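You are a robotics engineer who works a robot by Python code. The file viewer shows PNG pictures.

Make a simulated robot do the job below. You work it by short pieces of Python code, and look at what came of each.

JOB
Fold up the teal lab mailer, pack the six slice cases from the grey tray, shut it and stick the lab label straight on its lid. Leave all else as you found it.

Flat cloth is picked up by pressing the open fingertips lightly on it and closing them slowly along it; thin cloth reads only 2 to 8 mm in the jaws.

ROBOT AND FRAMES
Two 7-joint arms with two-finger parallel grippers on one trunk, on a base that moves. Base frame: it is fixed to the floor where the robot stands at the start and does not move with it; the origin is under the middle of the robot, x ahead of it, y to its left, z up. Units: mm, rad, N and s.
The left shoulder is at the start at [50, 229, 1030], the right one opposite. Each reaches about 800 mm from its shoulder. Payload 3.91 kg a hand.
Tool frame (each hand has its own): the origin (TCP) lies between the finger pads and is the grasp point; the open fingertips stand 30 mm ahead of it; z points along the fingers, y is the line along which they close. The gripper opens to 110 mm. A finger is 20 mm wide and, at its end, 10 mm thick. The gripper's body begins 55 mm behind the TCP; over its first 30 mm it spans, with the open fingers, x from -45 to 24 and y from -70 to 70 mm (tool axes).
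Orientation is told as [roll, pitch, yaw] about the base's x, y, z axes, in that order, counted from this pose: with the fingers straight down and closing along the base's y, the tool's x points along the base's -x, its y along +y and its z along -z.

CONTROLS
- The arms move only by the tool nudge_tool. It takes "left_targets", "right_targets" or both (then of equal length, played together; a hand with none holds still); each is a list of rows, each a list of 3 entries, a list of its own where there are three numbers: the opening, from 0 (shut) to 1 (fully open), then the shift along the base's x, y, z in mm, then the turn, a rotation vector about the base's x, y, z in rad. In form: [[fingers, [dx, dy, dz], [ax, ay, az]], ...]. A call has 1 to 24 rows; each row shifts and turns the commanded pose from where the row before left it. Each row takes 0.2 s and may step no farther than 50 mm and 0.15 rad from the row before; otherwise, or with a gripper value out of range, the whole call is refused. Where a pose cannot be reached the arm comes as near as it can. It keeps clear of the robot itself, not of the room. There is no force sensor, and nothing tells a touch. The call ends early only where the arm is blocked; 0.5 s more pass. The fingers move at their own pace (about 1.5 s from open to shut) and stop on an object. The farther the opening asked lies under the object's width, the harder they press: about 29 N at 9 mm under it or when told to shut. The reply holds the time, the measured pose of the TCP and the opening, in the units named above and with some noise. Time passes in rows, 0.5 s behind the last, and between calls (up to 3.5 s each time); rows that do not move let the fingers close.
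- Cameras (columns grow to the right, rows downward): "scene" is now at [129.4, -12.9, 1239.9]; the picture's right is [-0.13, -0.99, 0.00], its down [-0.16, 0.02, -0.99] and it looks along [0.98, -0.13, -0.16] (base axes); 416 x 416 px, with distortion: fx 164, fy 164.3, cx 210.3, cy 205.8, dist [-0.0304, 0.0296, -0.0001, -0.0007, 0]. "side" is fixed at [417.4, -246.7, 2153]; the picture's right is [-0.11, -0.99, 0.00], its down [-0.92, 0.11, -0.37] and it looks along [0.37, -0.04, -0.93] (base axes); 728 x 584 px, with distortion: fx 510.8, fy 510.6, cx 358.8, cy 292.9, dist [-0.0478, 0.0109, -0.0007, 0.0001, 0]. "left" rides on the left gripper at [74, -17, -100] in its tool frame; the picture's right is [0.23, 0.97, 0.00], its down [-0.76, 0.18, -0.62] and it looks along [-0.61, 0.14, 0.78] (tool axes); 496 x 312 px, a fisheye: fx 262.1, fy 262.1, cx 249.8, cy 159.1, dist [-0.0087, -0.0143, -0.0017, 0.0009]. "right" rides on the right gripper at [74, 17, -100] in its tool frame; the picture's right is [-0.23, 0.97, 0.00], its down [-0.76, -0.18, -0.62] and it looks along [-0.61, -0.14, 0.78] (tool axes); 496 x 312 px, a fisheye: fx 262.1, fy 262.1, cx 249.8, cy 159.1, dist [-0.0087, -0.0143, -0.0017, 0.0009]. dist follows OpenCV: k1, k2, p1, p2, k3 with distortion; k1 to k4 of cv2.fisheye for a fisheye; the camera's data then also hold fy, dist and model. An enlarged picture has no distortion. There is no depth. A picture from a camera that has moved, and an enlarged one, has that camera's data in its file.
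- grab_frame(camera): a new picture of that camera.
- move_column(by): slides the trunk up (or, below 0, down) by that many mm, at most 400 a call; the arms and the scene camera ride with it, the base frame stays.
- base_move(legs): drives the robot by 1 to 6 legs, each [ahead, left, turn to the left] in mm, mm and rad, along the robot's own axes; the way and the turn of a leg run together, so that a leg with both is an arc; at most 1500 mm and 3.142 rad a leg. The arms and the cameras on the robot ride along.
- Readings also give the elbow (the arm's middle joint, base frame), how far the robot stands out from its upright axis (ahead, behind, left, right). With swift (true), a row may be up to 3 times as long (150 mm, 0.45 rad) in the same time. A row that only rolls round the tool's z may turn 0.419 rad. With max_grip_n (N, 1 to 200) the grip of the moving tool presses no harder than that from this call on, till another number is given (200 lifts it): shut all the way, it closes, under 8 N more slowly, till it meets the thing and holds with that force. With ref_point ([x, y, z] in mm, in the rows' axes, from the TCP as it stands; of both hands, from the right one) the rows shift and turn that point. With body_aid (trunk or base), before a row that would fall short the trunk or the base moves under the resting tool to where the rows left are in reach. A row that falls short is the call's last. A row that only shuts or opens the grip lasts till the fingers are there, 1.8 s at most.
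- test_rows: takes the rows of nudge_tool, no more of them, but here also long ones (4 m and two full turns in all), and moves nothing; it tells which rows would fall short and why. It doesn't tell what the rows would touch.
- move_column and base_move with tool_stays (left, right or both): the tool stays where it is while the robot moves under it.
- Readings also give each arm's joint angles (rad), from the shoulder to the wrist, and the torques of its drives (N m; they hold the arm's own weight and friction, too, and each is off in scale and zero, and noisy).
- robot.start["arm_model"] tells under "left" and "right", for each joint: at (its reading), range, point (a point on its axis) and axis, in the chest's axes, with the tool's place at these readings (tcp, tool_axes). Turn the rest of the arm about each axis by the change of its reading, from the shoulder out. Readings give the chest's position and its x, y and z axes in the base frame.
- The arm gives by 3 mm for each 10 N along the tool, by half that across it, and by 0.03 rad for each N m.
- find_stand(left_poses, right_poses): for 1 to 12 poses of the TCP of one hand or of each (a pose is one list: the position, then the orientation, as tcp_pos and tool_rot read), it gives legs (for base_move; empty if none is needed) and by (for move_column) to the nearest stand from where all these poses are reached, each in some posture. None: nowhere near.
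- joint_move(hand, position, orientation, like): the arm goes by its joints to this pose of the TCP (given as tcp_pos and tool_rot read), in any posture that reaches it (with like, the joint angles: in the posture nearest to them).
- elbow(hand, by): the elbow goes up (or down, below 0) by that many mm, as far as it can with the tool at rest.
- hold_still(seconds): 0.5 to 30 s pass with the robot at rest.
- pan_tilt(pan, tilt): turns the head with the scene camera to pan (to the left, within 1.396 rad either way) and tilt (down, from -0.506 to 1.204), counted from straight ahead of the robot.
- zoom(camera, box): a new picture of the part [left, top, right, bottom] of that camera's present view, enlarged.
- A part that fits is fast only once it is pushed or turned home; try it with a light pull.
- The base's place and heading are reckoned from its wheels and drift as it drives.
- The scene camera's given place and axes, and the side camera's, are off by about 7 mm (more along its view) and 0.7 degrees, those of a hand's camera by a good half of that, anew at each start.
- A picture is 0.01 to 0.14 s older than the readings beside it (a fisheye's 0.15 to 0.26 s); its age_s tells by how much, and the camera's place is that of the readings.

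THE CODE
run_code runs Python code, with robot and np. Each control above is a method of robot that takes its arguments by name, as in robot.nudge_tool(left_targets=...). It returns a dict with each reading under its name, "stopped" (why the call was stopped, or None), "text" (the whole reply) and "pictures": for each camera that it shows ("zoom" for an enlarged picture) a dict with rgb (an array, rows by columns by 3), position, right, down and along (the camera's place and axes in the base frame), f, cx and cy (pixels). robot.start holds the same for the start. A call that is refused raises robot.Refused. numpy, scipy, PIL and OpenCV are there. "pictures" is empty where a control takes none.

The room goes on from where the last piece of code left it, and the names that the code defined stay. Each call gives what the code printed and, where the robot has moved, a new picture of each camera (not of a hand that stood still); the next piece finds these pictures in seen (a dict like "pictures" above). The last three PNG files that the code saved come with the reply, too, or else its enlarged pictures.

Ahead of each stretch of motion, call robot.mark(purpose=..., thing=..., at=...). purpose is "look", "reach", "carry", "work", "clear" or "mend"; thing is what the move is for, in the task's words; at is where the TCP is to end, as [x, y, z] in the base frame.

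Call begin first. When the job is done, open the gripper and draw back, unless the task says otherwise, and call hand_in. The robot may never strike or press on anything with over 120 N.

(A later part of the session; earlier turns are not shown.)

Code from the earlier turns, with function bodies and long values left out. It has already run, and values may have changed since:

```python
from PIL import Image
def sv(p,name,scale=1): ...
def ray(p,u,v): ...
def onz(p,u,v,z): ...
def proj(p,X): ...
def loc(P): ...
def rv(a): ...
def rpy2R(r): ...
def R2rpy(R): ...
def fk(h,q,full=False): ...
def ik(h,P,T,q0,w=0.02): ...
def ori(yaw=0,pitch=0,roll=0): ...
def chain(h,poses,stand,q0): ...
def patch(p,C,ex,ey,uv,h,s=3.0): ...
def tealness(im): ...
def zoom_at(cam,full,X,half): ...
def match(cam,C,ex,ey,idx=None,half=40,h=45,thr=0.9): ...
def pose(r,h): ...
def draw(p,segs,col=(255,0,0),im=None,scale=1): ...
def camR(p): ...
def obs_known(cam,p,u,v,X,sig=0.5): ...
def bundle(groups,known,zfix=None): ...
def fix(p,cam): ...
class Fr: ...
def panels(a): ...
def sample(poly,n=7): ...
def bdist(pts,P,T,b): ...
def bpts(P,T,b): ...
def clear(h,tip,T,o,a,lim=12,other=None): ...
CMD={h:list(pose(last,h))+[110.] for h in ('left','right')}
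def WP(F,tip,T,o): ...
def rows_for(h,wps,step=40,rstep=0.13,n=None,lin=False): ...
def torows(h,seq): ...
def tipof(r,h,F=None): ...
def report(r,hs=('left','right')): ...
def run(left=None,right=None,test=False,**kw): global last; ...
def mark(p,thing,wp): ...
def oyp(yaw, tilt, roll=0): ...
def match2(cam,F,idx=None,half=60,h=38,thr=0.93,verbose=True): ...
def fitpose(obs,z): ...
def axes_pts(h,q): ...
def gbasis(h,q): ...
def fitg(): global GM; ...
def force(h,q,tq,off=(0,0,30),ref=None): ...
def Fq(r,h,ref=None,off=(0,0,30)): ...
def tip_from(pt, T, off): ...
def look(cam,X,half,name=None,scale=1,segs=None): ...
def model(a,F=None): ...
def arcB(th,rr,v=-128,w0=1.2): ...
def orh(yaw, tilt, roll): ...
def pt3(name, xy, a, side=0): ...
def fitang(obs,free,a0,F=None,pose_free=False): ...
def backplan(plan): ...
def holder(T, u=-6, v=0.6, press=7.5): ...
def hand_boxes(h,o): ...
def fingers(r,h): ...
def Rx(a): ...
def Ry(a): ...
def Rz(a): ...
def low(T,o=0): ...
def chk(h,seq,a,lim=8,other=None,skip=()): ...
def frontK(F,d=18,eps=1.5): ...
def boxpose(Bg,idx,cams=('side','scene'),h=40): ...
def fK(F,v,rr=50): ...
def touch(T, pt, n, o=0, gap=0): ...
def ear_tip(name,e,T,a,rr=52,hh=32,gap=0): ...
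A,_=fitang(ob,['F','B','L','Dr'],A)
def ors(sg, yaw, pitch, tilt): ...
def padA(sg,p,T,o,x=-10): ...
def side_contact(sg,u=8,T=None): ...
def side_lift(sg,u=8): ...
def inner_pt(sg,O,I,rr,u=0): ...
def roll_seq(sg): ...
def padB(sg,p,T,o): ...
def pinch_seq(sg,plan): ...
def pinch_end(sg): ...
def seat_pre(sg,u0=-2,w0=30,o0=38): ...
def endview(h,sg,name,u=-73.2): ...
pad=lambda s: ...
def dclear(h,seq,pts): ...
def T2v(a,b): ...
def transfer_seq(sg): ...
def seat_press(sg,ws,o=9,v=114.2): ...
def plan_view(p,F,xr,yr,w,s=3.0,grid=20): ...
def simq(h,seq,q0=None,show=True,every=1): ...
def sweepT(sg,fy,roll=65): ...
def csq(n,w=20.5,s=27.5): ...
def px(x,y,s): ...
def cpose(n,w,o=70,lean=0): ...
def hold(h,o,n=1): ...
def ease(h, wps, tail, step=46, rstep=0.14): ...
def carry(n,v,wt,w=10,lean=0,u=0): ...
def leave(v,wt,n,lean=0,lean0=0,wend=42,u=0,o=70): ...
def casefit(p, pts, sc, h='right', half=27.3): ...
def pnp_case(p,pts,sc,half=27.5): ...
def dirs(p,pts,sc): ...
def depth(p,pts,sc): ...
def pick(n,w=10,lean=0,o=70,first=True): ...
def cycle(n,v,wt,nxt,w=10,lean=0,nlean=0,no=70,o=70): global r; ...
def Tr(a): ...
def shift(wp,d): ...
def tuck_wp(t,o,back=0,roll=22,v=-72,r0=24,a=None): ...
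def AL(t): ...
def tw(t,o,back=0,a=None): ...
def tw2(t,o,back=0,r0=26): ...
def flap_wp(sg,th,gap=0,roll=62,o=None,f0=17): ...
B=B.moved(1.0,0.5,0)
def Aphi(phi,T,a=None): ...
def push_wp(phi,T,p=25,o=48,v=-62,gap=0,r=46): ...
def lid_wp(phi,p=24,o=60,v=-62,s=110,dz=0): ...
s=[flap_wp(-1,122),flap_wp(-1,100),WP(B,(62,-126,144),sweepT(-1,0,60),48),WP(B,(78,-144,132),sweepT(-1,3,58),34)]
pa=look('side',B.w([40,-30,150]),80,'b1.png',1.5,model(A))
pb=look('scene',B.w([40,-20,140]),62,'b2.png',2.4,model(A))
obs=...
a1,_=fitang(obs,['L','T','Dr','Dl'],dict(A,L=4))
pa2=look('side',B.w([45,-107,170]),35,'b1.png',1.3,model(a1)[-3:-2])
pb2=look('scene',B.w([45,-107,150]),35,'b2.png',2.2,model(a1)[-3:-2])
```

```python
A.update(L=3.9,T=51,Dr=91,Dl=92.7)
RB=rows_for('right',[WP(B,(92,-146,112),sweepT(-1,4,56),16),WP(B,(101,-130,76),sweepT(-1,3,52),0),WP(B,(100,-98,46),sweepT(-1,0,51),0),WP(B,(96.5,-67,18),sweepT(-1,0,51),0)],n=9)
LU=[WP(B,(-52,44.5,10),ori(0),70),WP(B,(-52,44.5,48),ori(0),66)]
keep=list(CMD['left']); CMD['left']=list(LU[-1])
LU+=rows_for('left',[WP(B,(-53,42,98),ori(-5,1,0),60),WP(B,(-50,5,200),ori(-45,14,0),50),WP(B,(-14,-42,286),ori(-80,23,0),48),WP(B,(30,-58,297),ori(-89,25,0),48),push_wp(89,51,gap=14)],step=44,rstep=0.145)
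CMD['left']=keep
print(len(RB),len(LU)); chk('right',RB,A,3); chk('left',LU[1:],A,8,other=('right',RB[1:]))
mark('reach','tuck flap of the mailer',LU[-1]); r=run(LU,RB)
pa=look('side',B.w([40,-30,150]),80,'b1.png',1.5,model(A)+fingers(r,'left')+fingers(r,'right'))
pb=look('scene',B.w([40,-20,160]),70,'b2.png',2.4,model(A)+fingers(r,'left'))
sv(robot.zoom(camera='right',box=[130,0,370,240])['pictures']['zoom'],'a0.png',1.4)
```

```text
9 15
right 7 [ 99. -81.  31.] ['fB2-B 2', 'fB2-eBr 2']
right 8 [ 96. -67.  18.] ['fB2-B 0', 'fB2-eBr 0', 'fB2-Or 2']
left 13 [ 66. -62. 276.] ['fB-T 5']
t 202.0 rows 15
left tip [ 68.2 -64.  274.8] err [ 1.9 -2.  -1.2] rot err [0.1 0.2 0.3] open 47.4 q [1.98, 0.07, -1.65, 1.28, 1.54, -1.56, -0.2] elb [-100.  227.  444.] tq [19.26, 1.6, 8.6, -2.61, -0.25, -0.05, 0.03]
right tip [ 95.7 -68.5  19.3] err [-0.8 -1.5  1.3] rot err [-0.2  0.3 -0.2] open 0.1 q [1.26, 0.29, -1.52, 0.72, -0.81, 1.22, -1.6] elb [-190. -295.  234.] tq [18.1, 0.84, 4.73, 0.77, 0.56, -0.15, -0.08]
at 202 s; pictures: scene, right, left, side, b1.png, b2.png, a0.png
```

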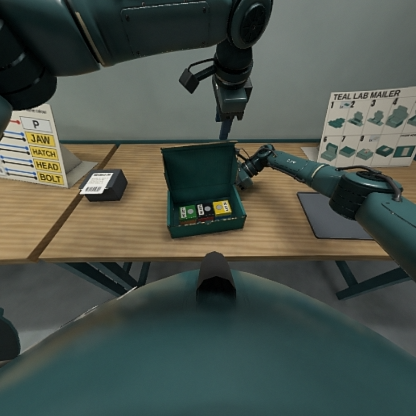

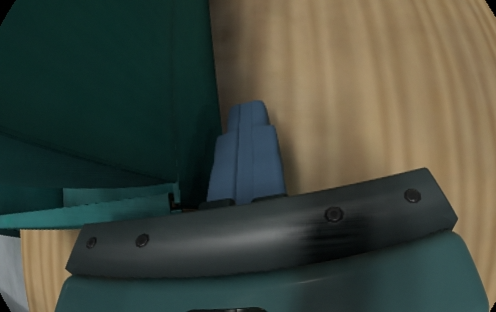

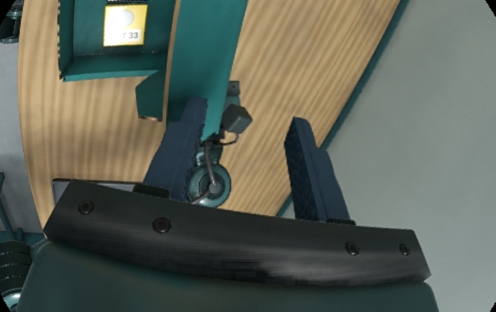

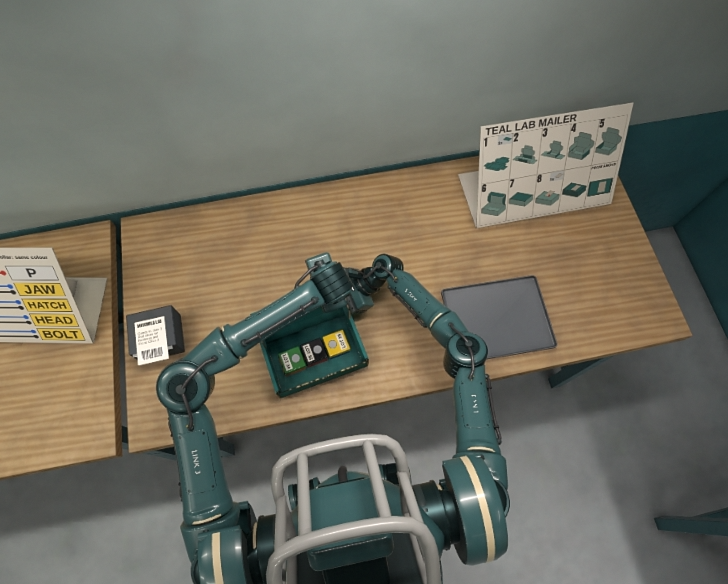

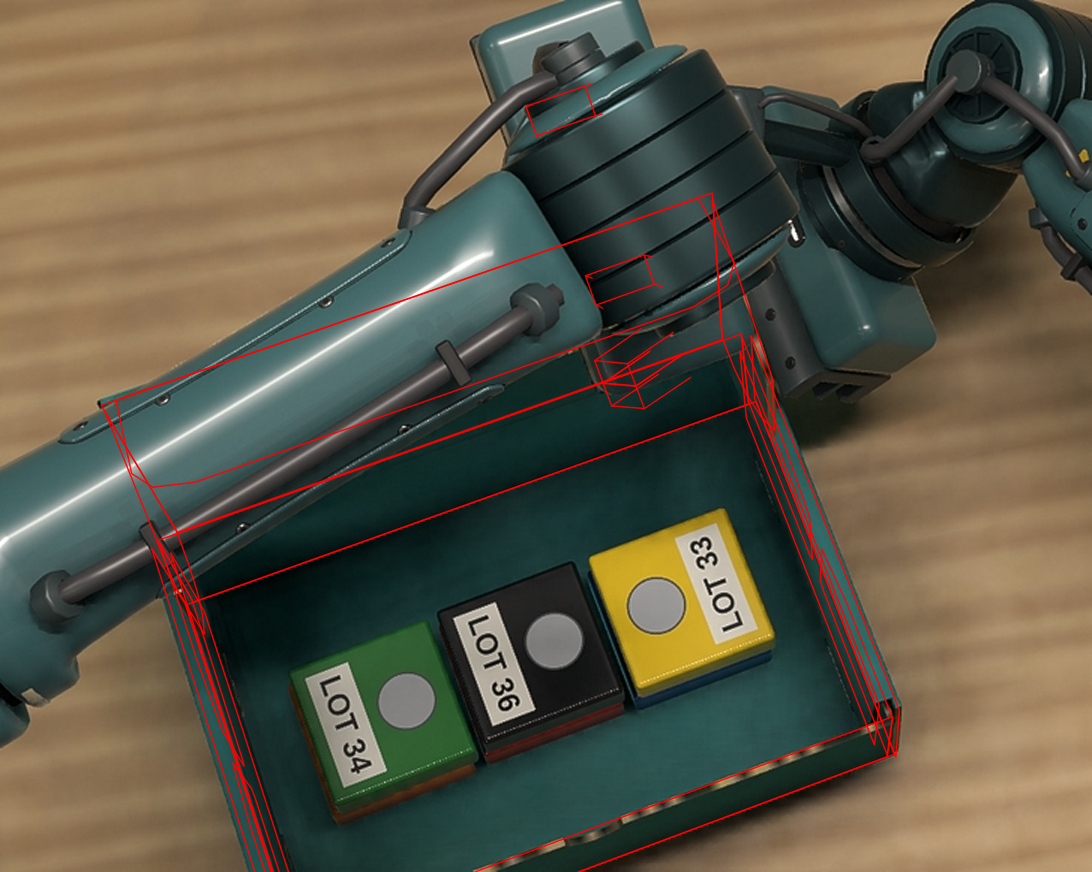

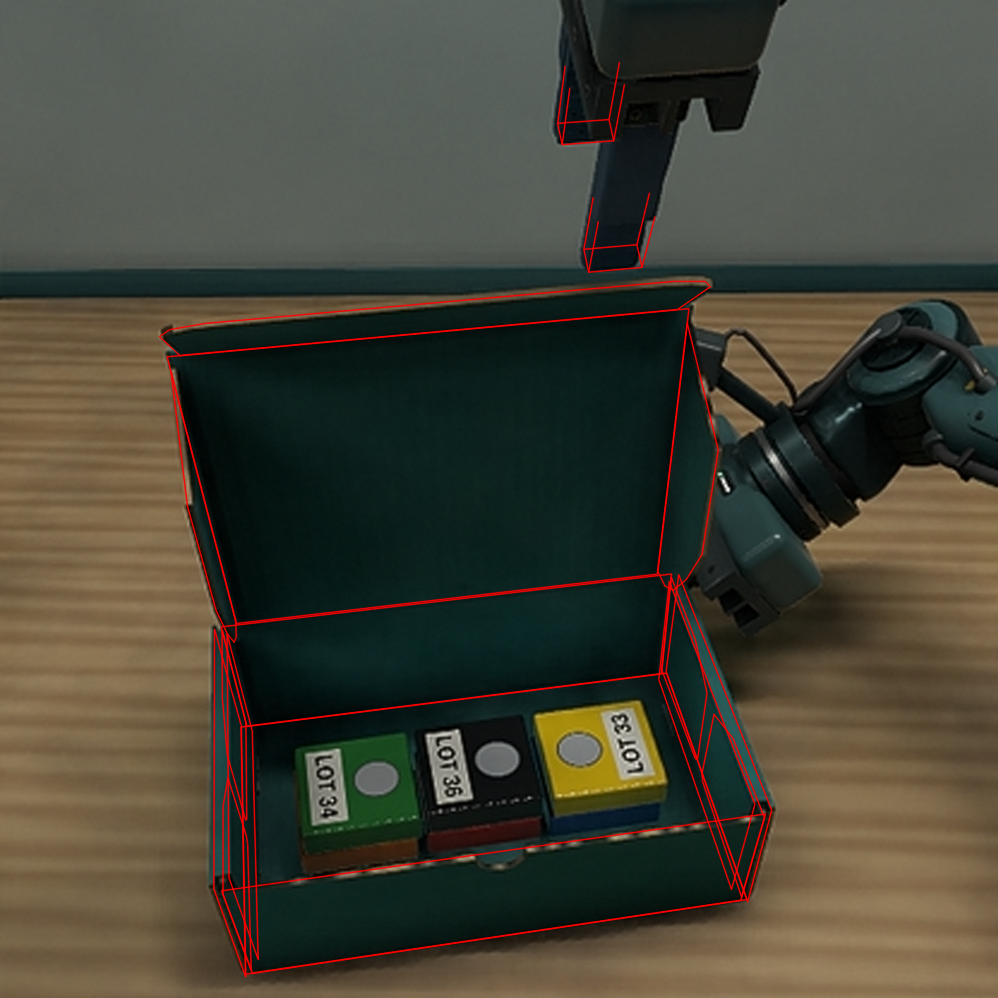

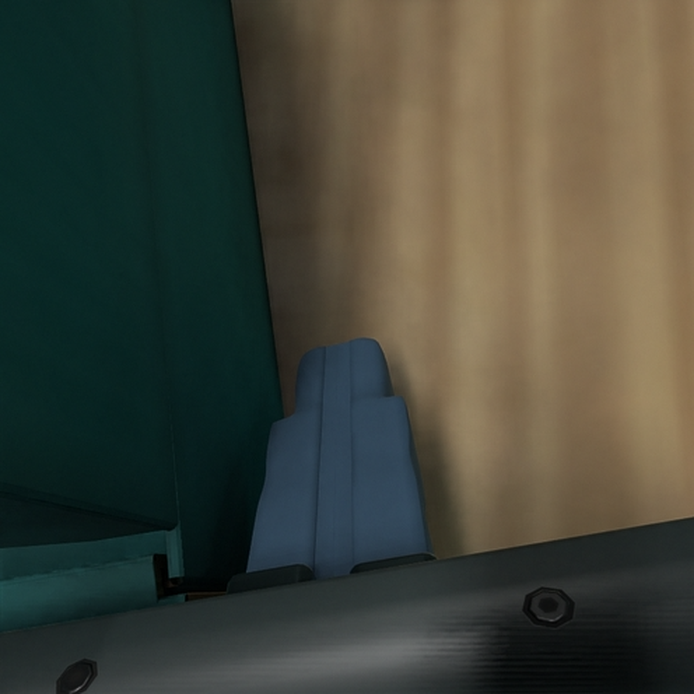

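```python
pz=fix(robot.zoom(camera='right',box=[130,0,370,240])['pictures']['zoom'],'right')
Image.fromarray(draw(pz,model(A)+fingers(r,'right'),scale=2)).save('a0.png')
P,T=pose(r,'right'); print(T.T@(pz['position']-P))
for nm,(x,y),w in(('bottom edge',(272,340),0),('bottom edge',(240,50),0),('crease',(178,560),73)):
    print(nm,B.l(onz(pz,*px(x,y,1.4),858.2+w)))
pl=fix(robot.zoom(camera='left',box=[100,0,360,240])['pictures']['zoom'],'left')
Image.fromarray(draw(pl,model(A)+fingers(r,'left'),scale=2)).save('a1.png')
```

```text
[ 70.5  15.6 -99.1]
bottom edge [ 73.6 -42.6   0. ]
bottom edge [75.9 62.9  0. ]
crease [  73.1 -111.9   73. ]
at 202 s; pictures: a0.png, a1.png
```

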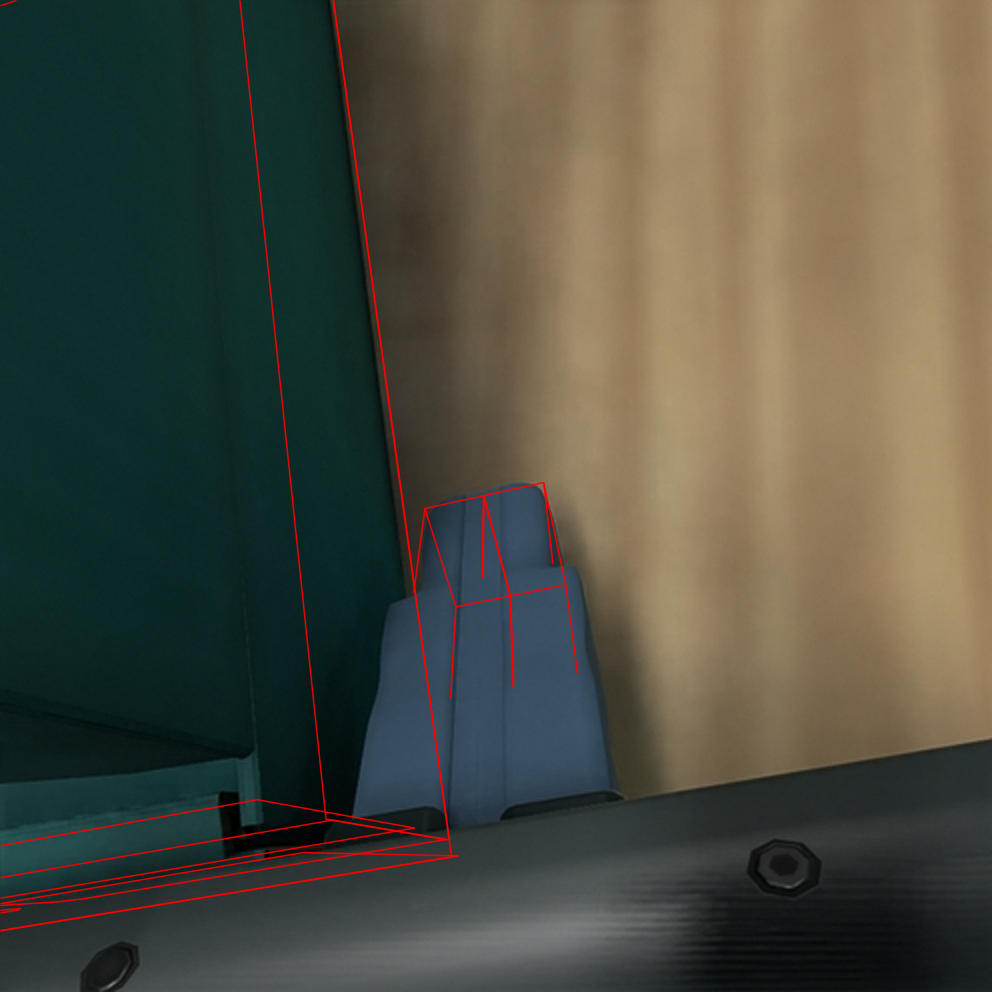

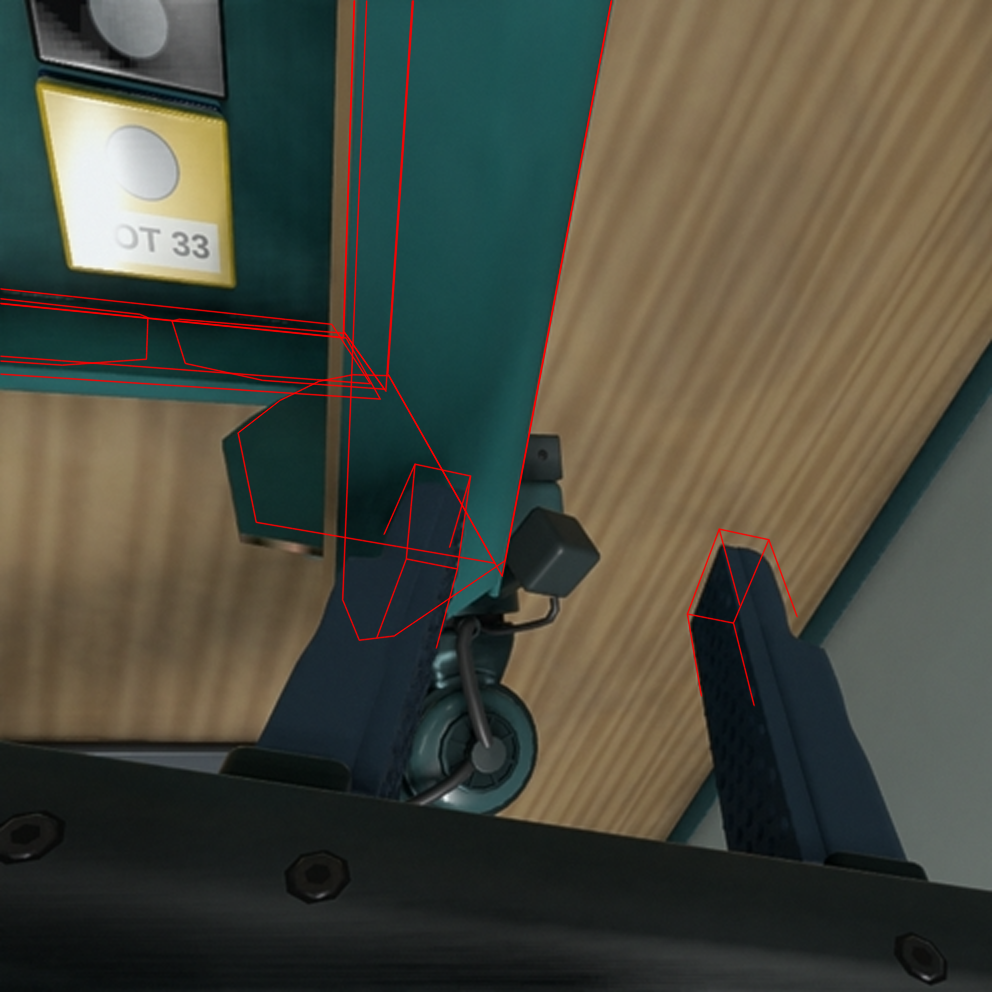

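```python
B=B.moved(-1.5,0,0); A.update(B=88.5,L=0.9,T=51)
print(pt3('L',(290,0),A),pt3('T',(354.6,0),A),B.l(CMD['right'][0]+30*CMD['right'][1][:,2]))
PT=[(90.6,51),(86,52.5),(79,55),(72,58),(65,61),(58,66),(52,71),(46,78),(41,85),(37,91),(34,96),(32,99)]
dL=(-1.5,1,0.5)
LC=[shift(push_wp(*x),dL) for x in PT]
RC=[shift(tuple(CMD['right']),(-d,0,0)) for d in (3,6)]
print([pt3('T',(354.6,0),Aphi(*x)).round().tolist() for x in PT[-4:]])
mark('work','lid of the mailer',LC[-1]); r=run(LC,RC); print('F',Fq(r,'left'),Fq(r,'right'))
a=Aphi(*PT[-1])
pa=look('side',B.w([-10,0,90]),80,'b1.png',1.5,model(a)+fingers(r,'left'))
pb=look('scene',B.w([-30,0,90]),60,'b2.png',2.4,model(a)+fingers(r,'left'))
pl=fix(robot.zoom(camera='left',box=[100,0,360,240])['pictures']['zoom'],'left')
Image.fromarray(draw(pl,model(a)+fingers(r,'left'),scale=2)).save('a1.png')
```

```text
[ 79.6  -0.  220. ] [ 29.    0.  261.8] [ 98. -67.  18.]
[[-80.0, 0.0, 124.0], [-78.0, 0.0, 108.0], [-75.0, 0.0, 97.0], [-73.0, 0.0, 90.0]]
t 204.8 rows 12
left tip [-45.8 -61.8 127. ] err [-4.  -0.8 -0.9] rot err [-0.1  0.8  0. ] open 48.0 q [1.82, 0.08, -1.79, 1.78, 1.36, -1.45, 0.33] elb [-82. 227. 397.] tq [16.41, 2.47, 6.89, -2.5, -0.91, -0.49, 0.08]
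right tip [ 91.7 -67.3  20.7] err [-0.3 -0.3  2.7] rot err [-0.1  0.3  0.1] open 0.1 q [1.26, 0.32, -1.52, 0.78, -0.82, 1.19, -1.57] elb [-193. -305.  231.] tq [16.98, 0.62, 4.71, 1.27, 0.54, 0.29, -0.11]
F [-2.7 -1.3 -0.6] [ 1.6 -0.3  3.3]
at 205 s; pictures: scene, right, left, side, b1.png, b2.png, a1.png
```

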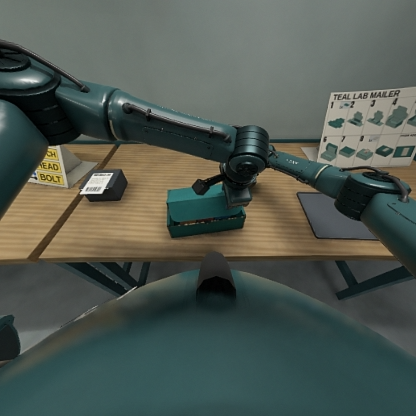

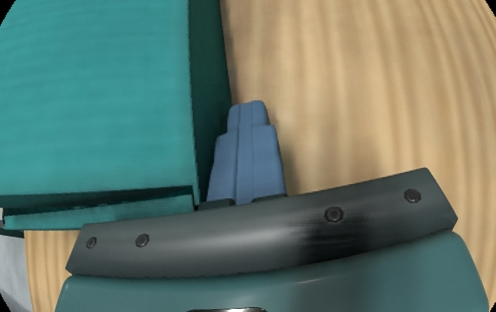

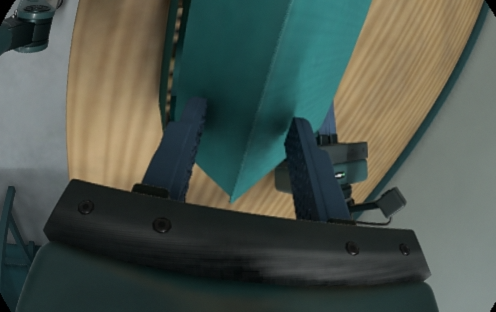

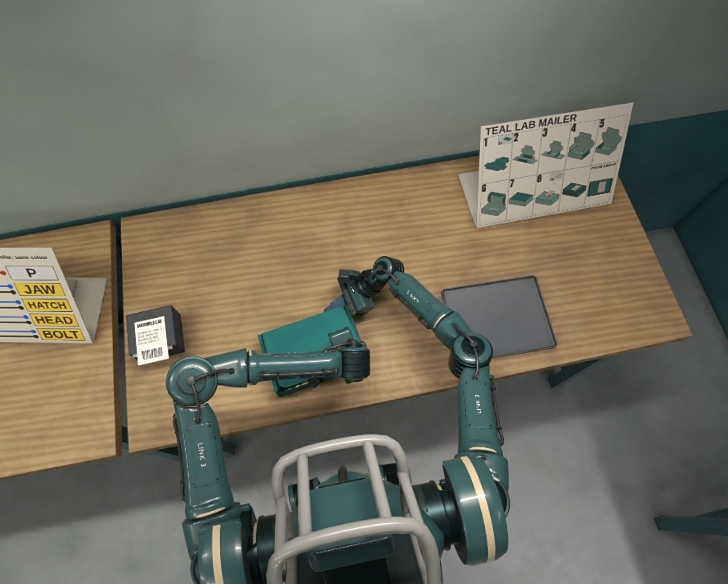

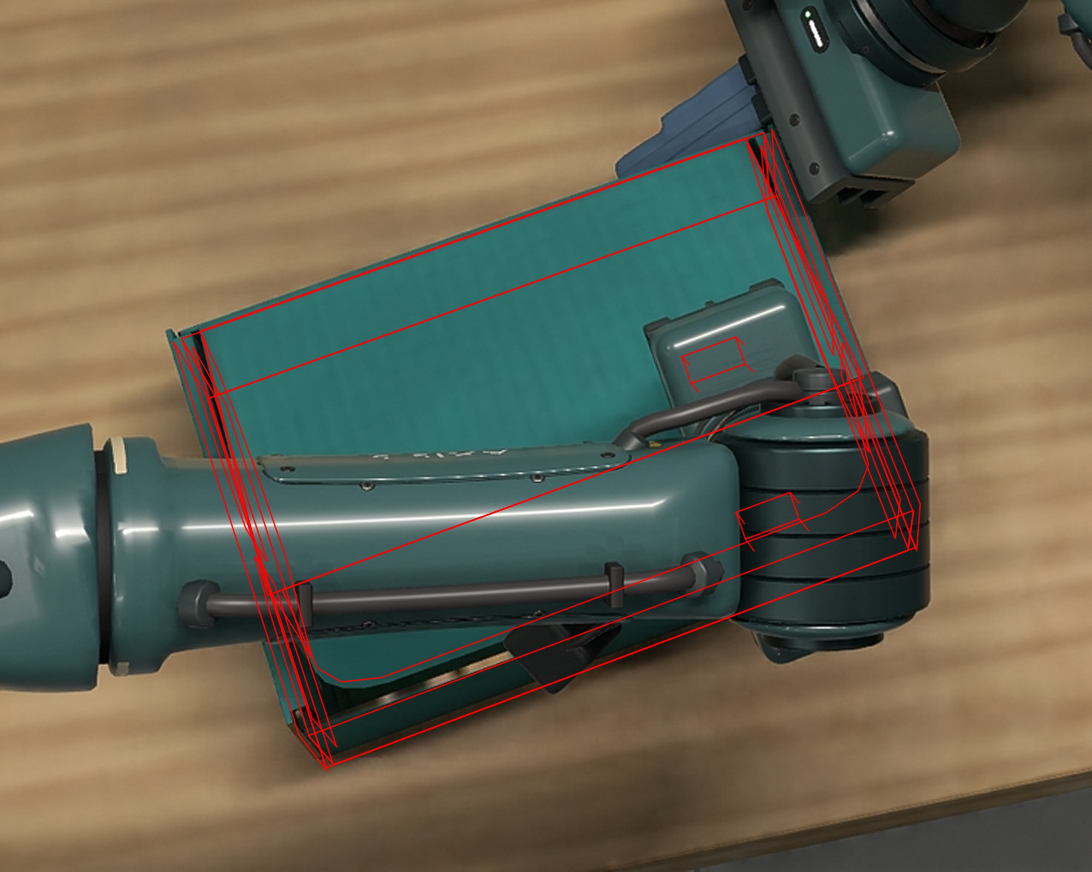

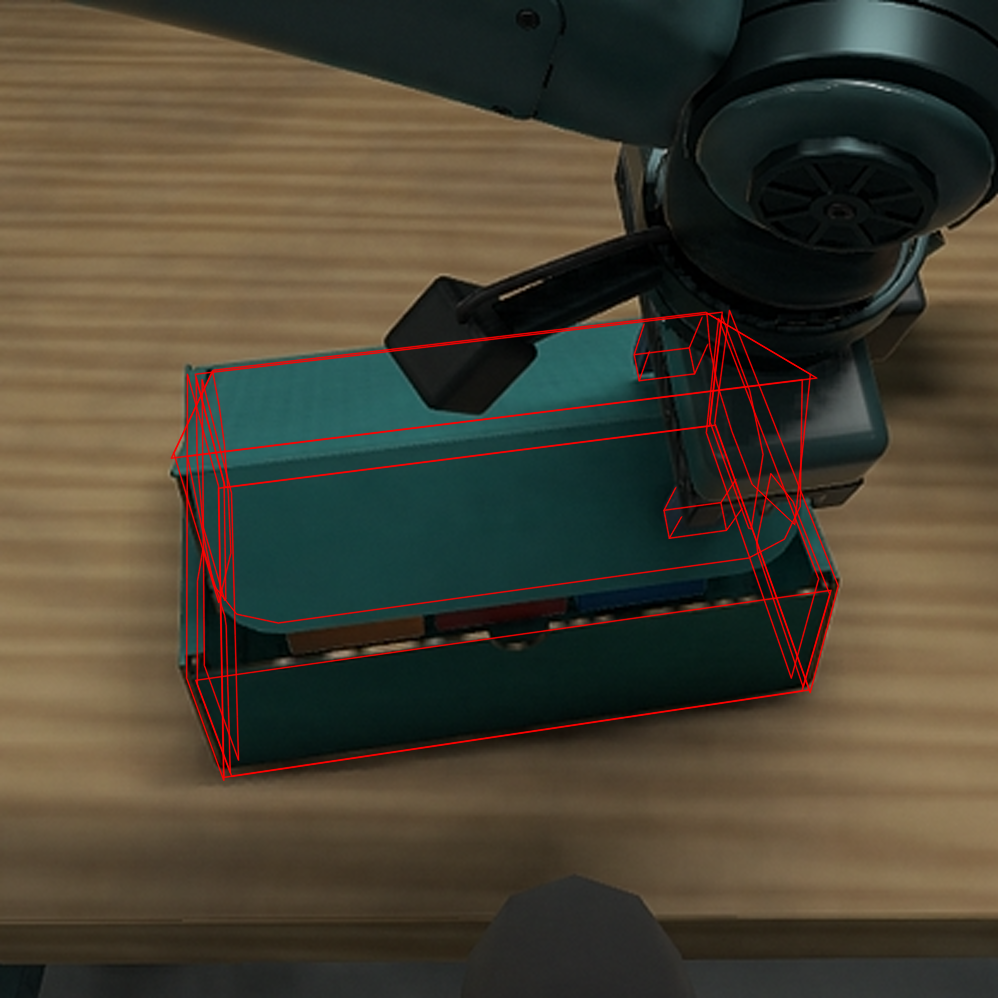

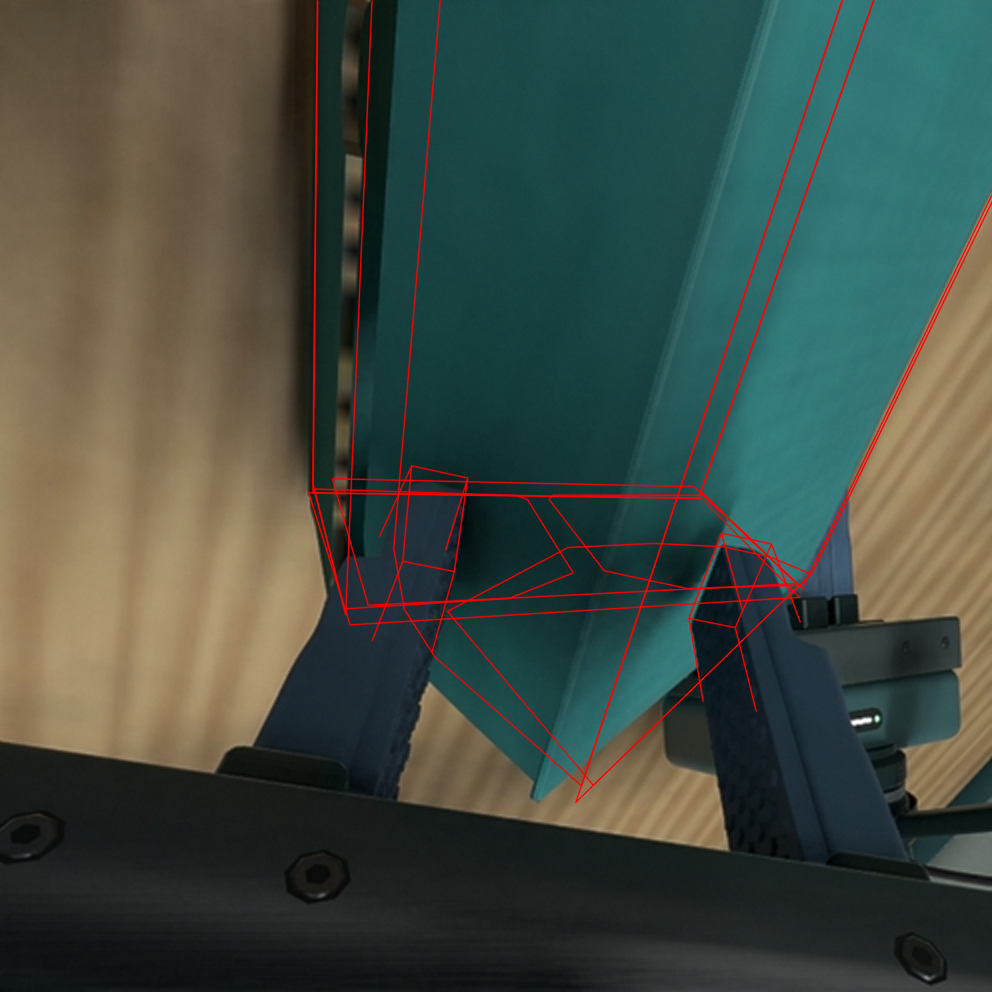

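```python
def uwline(*obs):
    M=[];b=[];R_=[]
    for p,x,y,sc in obs:
        o,d=ray(p,*px(x,y,sc)); o=B.l(o); d=B.R.T@d; n=np.array([d[2],-d[0]]); n/=np.linalg.norm(n); M.append(n); b.append(n@o[[0,2]]); R_.append((o,d))
    s=np.linalg.lstsq(np.array(M),np.array(b),rcond=None)[0]
    return s.round(1),[round(float((o+d*(s[1]-o[2])/d[2])[1])) for o,d in R_]
pa=look('side',B.w([-70,65,80]),30,'b1.png',1.3)
pb=look('scene',B.w([-70,65,95]),28,'b2.png',2.2)
pc=look('scene',B.w([-70,-65,95]),28,'b3.png',2.2)
```

```text
at 205 s; pictures: b1.png, b2.png, b3.png
```

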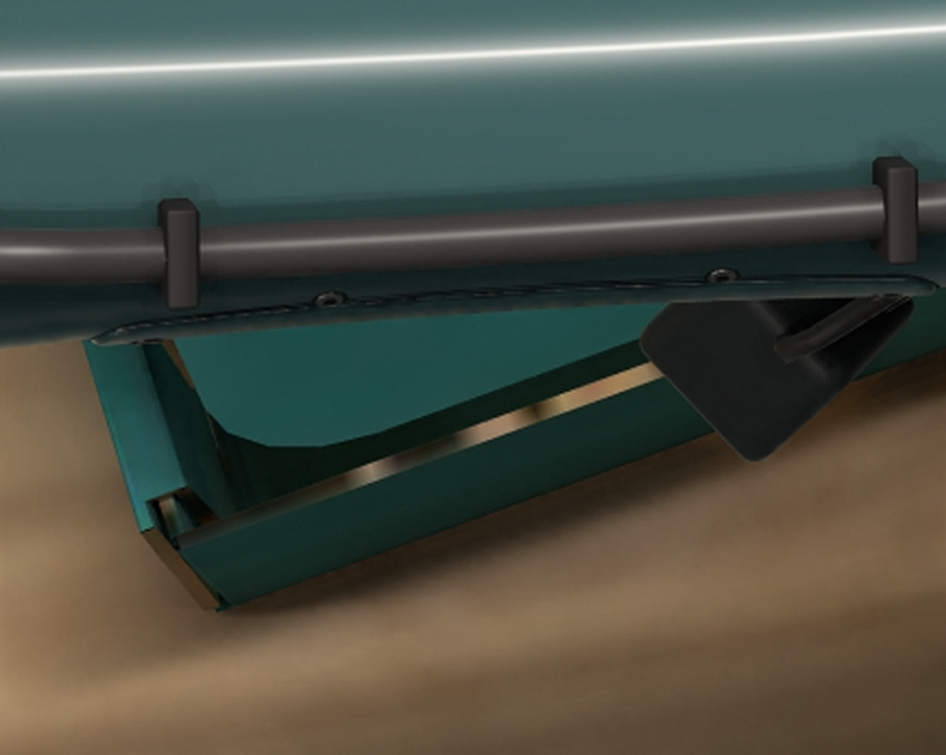

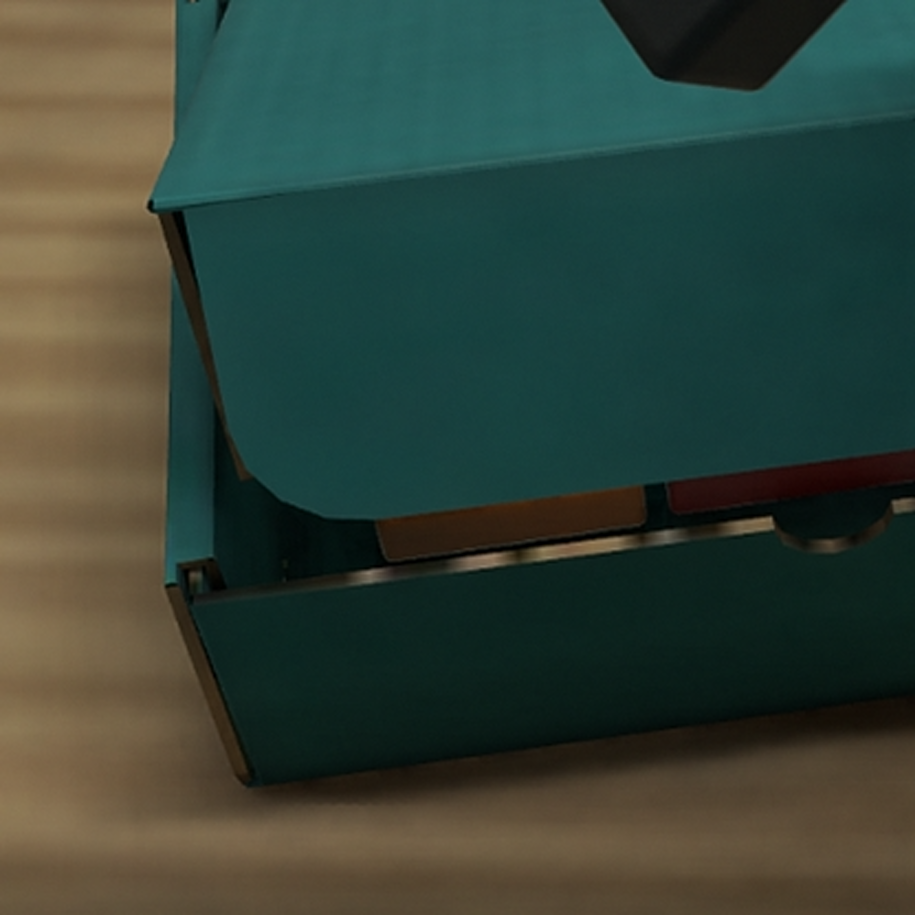

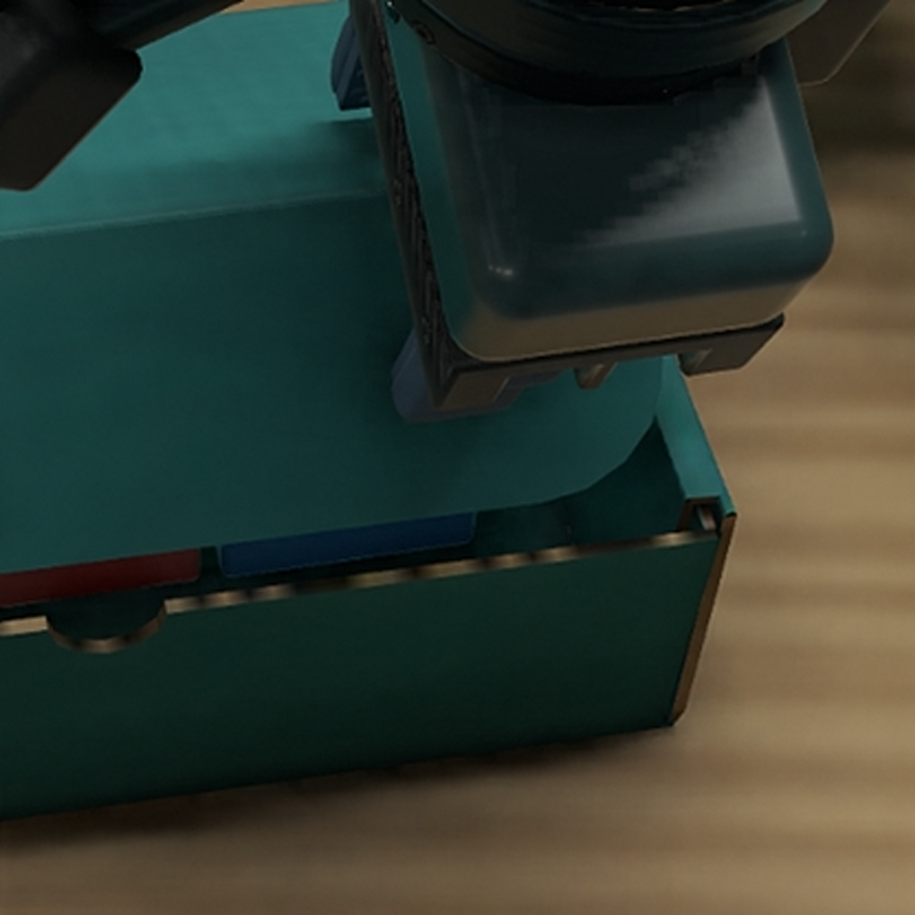

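```python
print('tuck tip outer',uwline((pa,480,398,1.3),(pb,500,501,2.2)), uwline((pa,400,425,1.3),(pb,400,514,2.2)))
print('wall inner top',uwline((pa,480,423,1.3),(pb,500,552,2.2)))
print('wall outer top',uwline((pa,480,442,1.3),(pb,500,565,2.2)))
print('wall bottom',uwline((pa,480,517,1.3),(pb,500,752,2.2)))
for nm,(x,y),w in(('tip R',(400,518),89),('wall inner R',(400,571),73.5)): print(nm,B.l(onz(pc,*px(x,y,2.2),858.2+w)))
for nm,(x,y),w in(('tip L',(500,501),89),('wall inner L',(500,552),73.5)): print(nm,B.l(onz(pb,*px(x,y,2.2),858.2+w)))
a1,_=fitang([(pb,*px(151,206,2.2),'L',(290,105.5),0)],['L'],Aphi(32,99)); print(180-a1['B']-a1['L'],pt3('L',(290,0),a1))
```

```text
tuck tip outer (array([-75.1,  87.2]), [65, 59]) (array([-74.6,  86.8]), [77, 77])
wall inner top (array([-75.2,  72.2]), [67, 61])
wall outer top (array([-78. ,  72.1]), [67, 61])
wall bottom (array([-73.5,   1.8]), [74, 68])
tip R [-77.3 -53.2  89. ]
wall inner R [-77.8 -54.2  73.5]
tip L [-76.4  59.   89. ]
wall inner L [-76.2  60.7  73.5]
{'L': 61.6}  res [0.4]
29.886589529174728 [-49.7  -0.  146. ]
at 205 s; pictures: none, as the robot has not moved
```

```python
w=tuple(CMD['left'])
s=[shift(w,d) for d in ((1,0,-5),(1.2,0,-11),(0.8,0,-17),(-1,0,-23),(-3,0,-27))]
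mark('work','lid of the mailer',s[-1]); r=run(s,None); print('F',Fq(r,'left'),Fq(r,'right'))
pa=look('side',B.w([-70,65,80]),30,'b1.png',1.1)
pb=look('scene',B.w([-50,0,80]),50,'b2.png',2.2,model(Aphi(20,100))[3:5])
pl=fix(robot.zoom(camera='left',box=[100,0,360,240])['pictures']['zoom'],'left'); sv(pl,'a1.png',1.6)
```

```text
t 206.1 rows 5
left tip [-46.3 -62.   99.8] err [-1.6 -1.  -1.2] rot err [0.1 0.6 0.1] open 48.9 q [1.77, 0.06, -1.83, 1.78, 1.31, -1.42, 0.36] elb [-74. 220. 379.] tq [16.69, 1.7, 7.32, -2.05, -0.61, -0.37, 0.14]
right tip [ 91.7 -67.3  20.6] err [-0.3 -0.3  2.6] rot err [-0.1  0.3  0.1] open 0.1 q [1.26, 0.32, -1.52, 0.79, -0.82, 1.19, -1.57] elb [-193. -305.  231.] tq [17.3, 0.7, 4.45, 1.47, 0.49, 0.27, -0.09]
F [-1.2 -0.8 -1.4] [ 1.5 -0.3  3.3]
at 206 s; pictures: scene, left, side, b1.png, b2.png, a1.png
```

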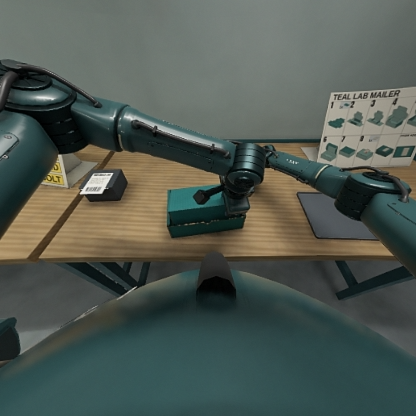

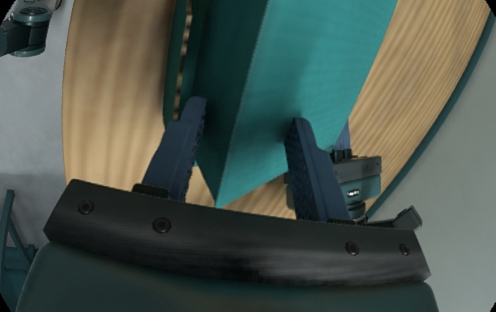

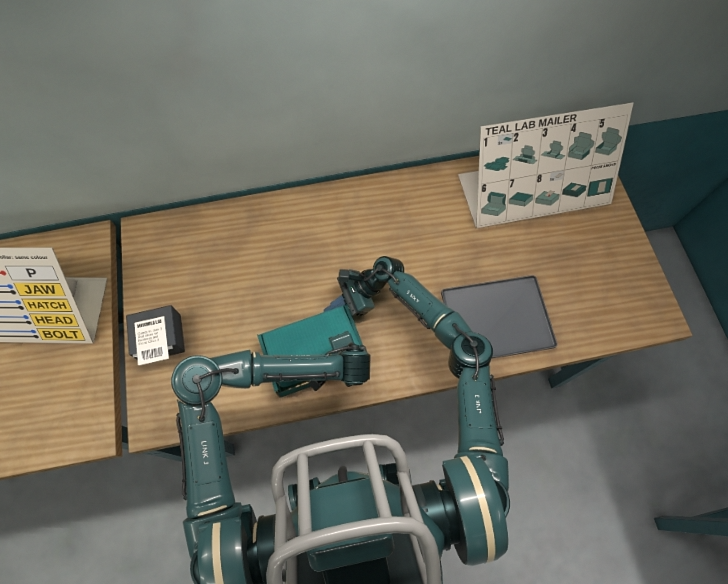

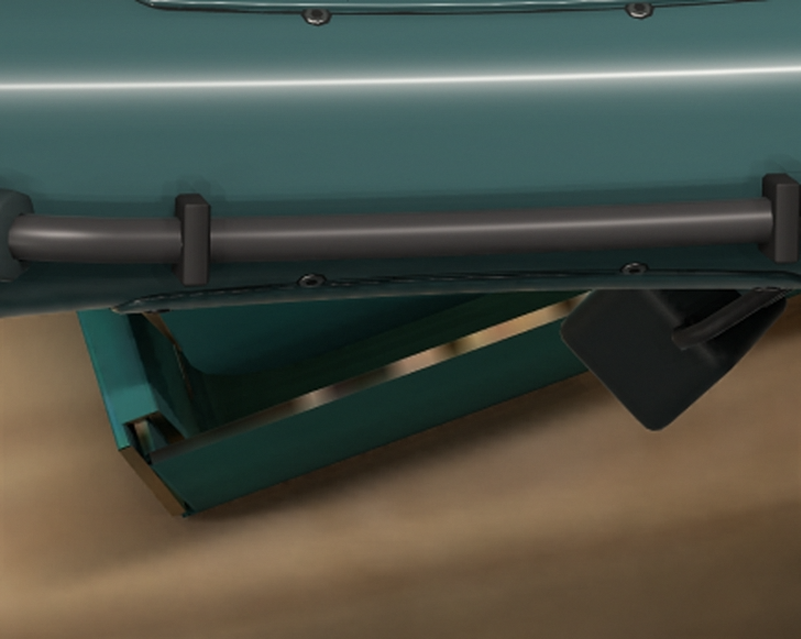

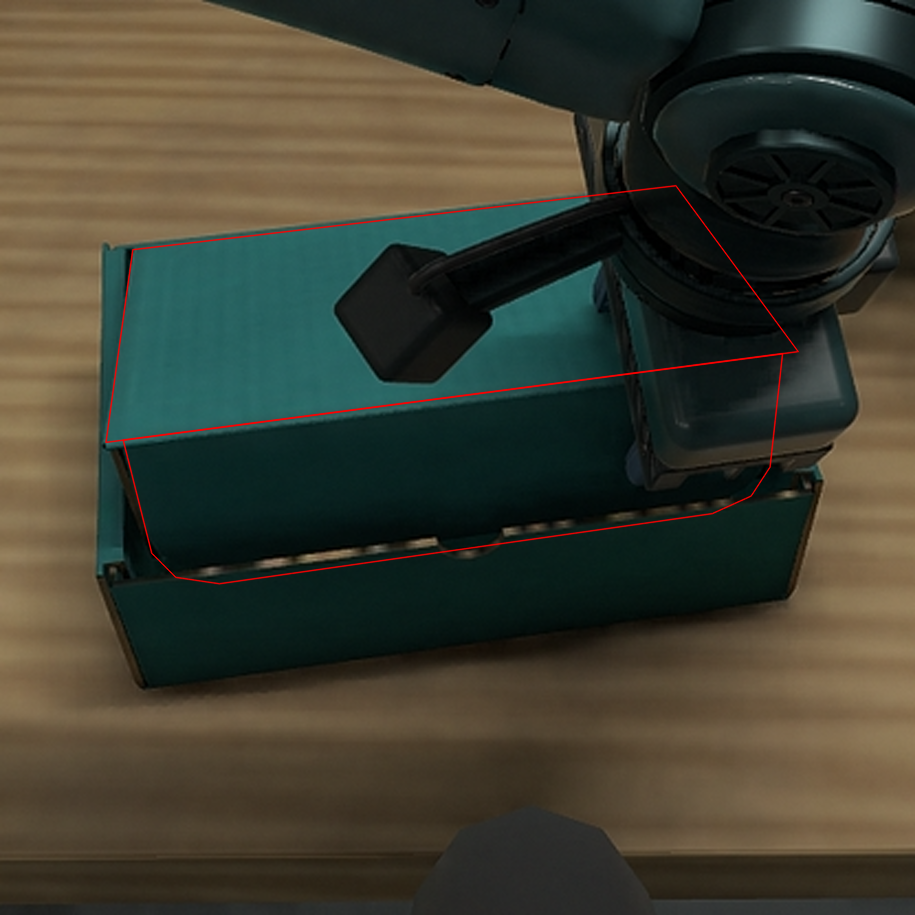

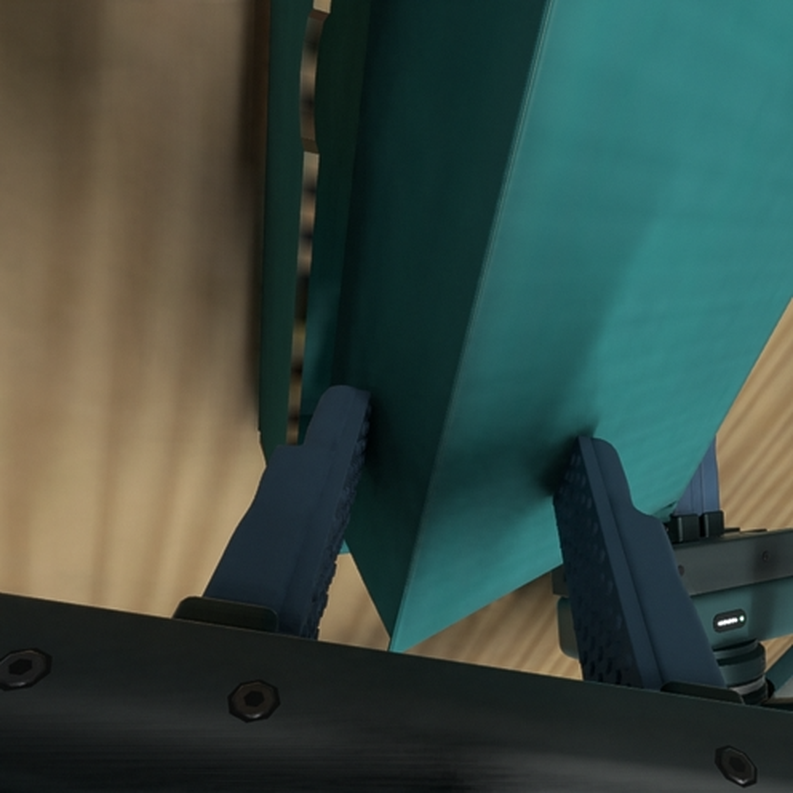

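```python
Tm=ori(-90,25,0); bk=Tm[:,1]
def lidarc(ang,o,Rr=108.6): return WP(B,np.array([78.5-Rr*np.cos(np.radians(ang)),-61,72.6+Rr*np.sin(np.radians(ang))])-bk*o/2,Tm,o)
steps=[(20.3,56,49),(19.5,63,56),(18,68,63),(15,68,68),(10.5,68,68),(6,68,68),(2.5,68,68),(0,68,68),(-1.5,68,68)]
s=[lidarc(a_,o_)[:2]+(og,) for a_,o_,og in steps]
print(B.l(CMD['left'][0]+30*CMD['left'][1][:,2]),[B.l(p+30*t[:,2]).round(1).tolist() for p,t,o in s])
mark('work','lid of the mailer',s[-1]); r=run(s,None); print('F',Fq(r,'left'),Fq(r,'right'))
pb=look('scene',B.w([-30,0,70]),50,'b2.png',2.2,model(Aphi(0,84))[3:4])
pl=fix(robot.zoom(camera='left',box=[100,0,360,240])['pictures']['zoom'],'left'); sv(pl,'a1.png',1.6)
pz=fix(robot.zoom(camera='right',box=[0,0,300,240])['pictures']['zoom'],'right'); sv(pz,'a0.png',1.6)
```

```text
[-44.7 -61.  101. ] [[-48.7, -61.0, 98.4], [-52.4, -61.0, 95.5], [-55.6, -61.0, 91.8], [-57.2, -61.0, 86.3], [-59.1, -61.0, 78.0], [-60.3, -61.0, 69.6], [-60.8, -61.0, 63.0], [-60.9, -61.0, 58.2], [-60.9, -61.0, 55.4]]
t 208.3 rows 9
left tip [-59.6 -61.   58.1] err [ 1.3 -0.   2.7] rot err [-0.1 -0.4 -0. ] open 68.3 q [1.71, 0.03, -1.91, 1.8, 1.22, -1.38, 0.46] elb [-77. 210. 360.] tq [14.34, 1.44, 6.04, -1.08, 0.05, -0.09, 0.1]
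right tip [ 90.9 -66.9  19.4] err [-1.1  0.1  1.4] rot err [-0.   0.3  0.1] open 0.1 q [1.26, 0.33, -1.52, 0.79, -0.82, 1.19, -1.57] elb [-190. -306.  237.] tq [17.17, 0.13, 5.05, 0.62, 0.51, 0.13, -0.16]
F [-0.4 -0.6  3.9] [ 0.7 -0.5  3.4]
at 208 s; pictures: scene, left, side, b2.png, a1.png, a0.png
```

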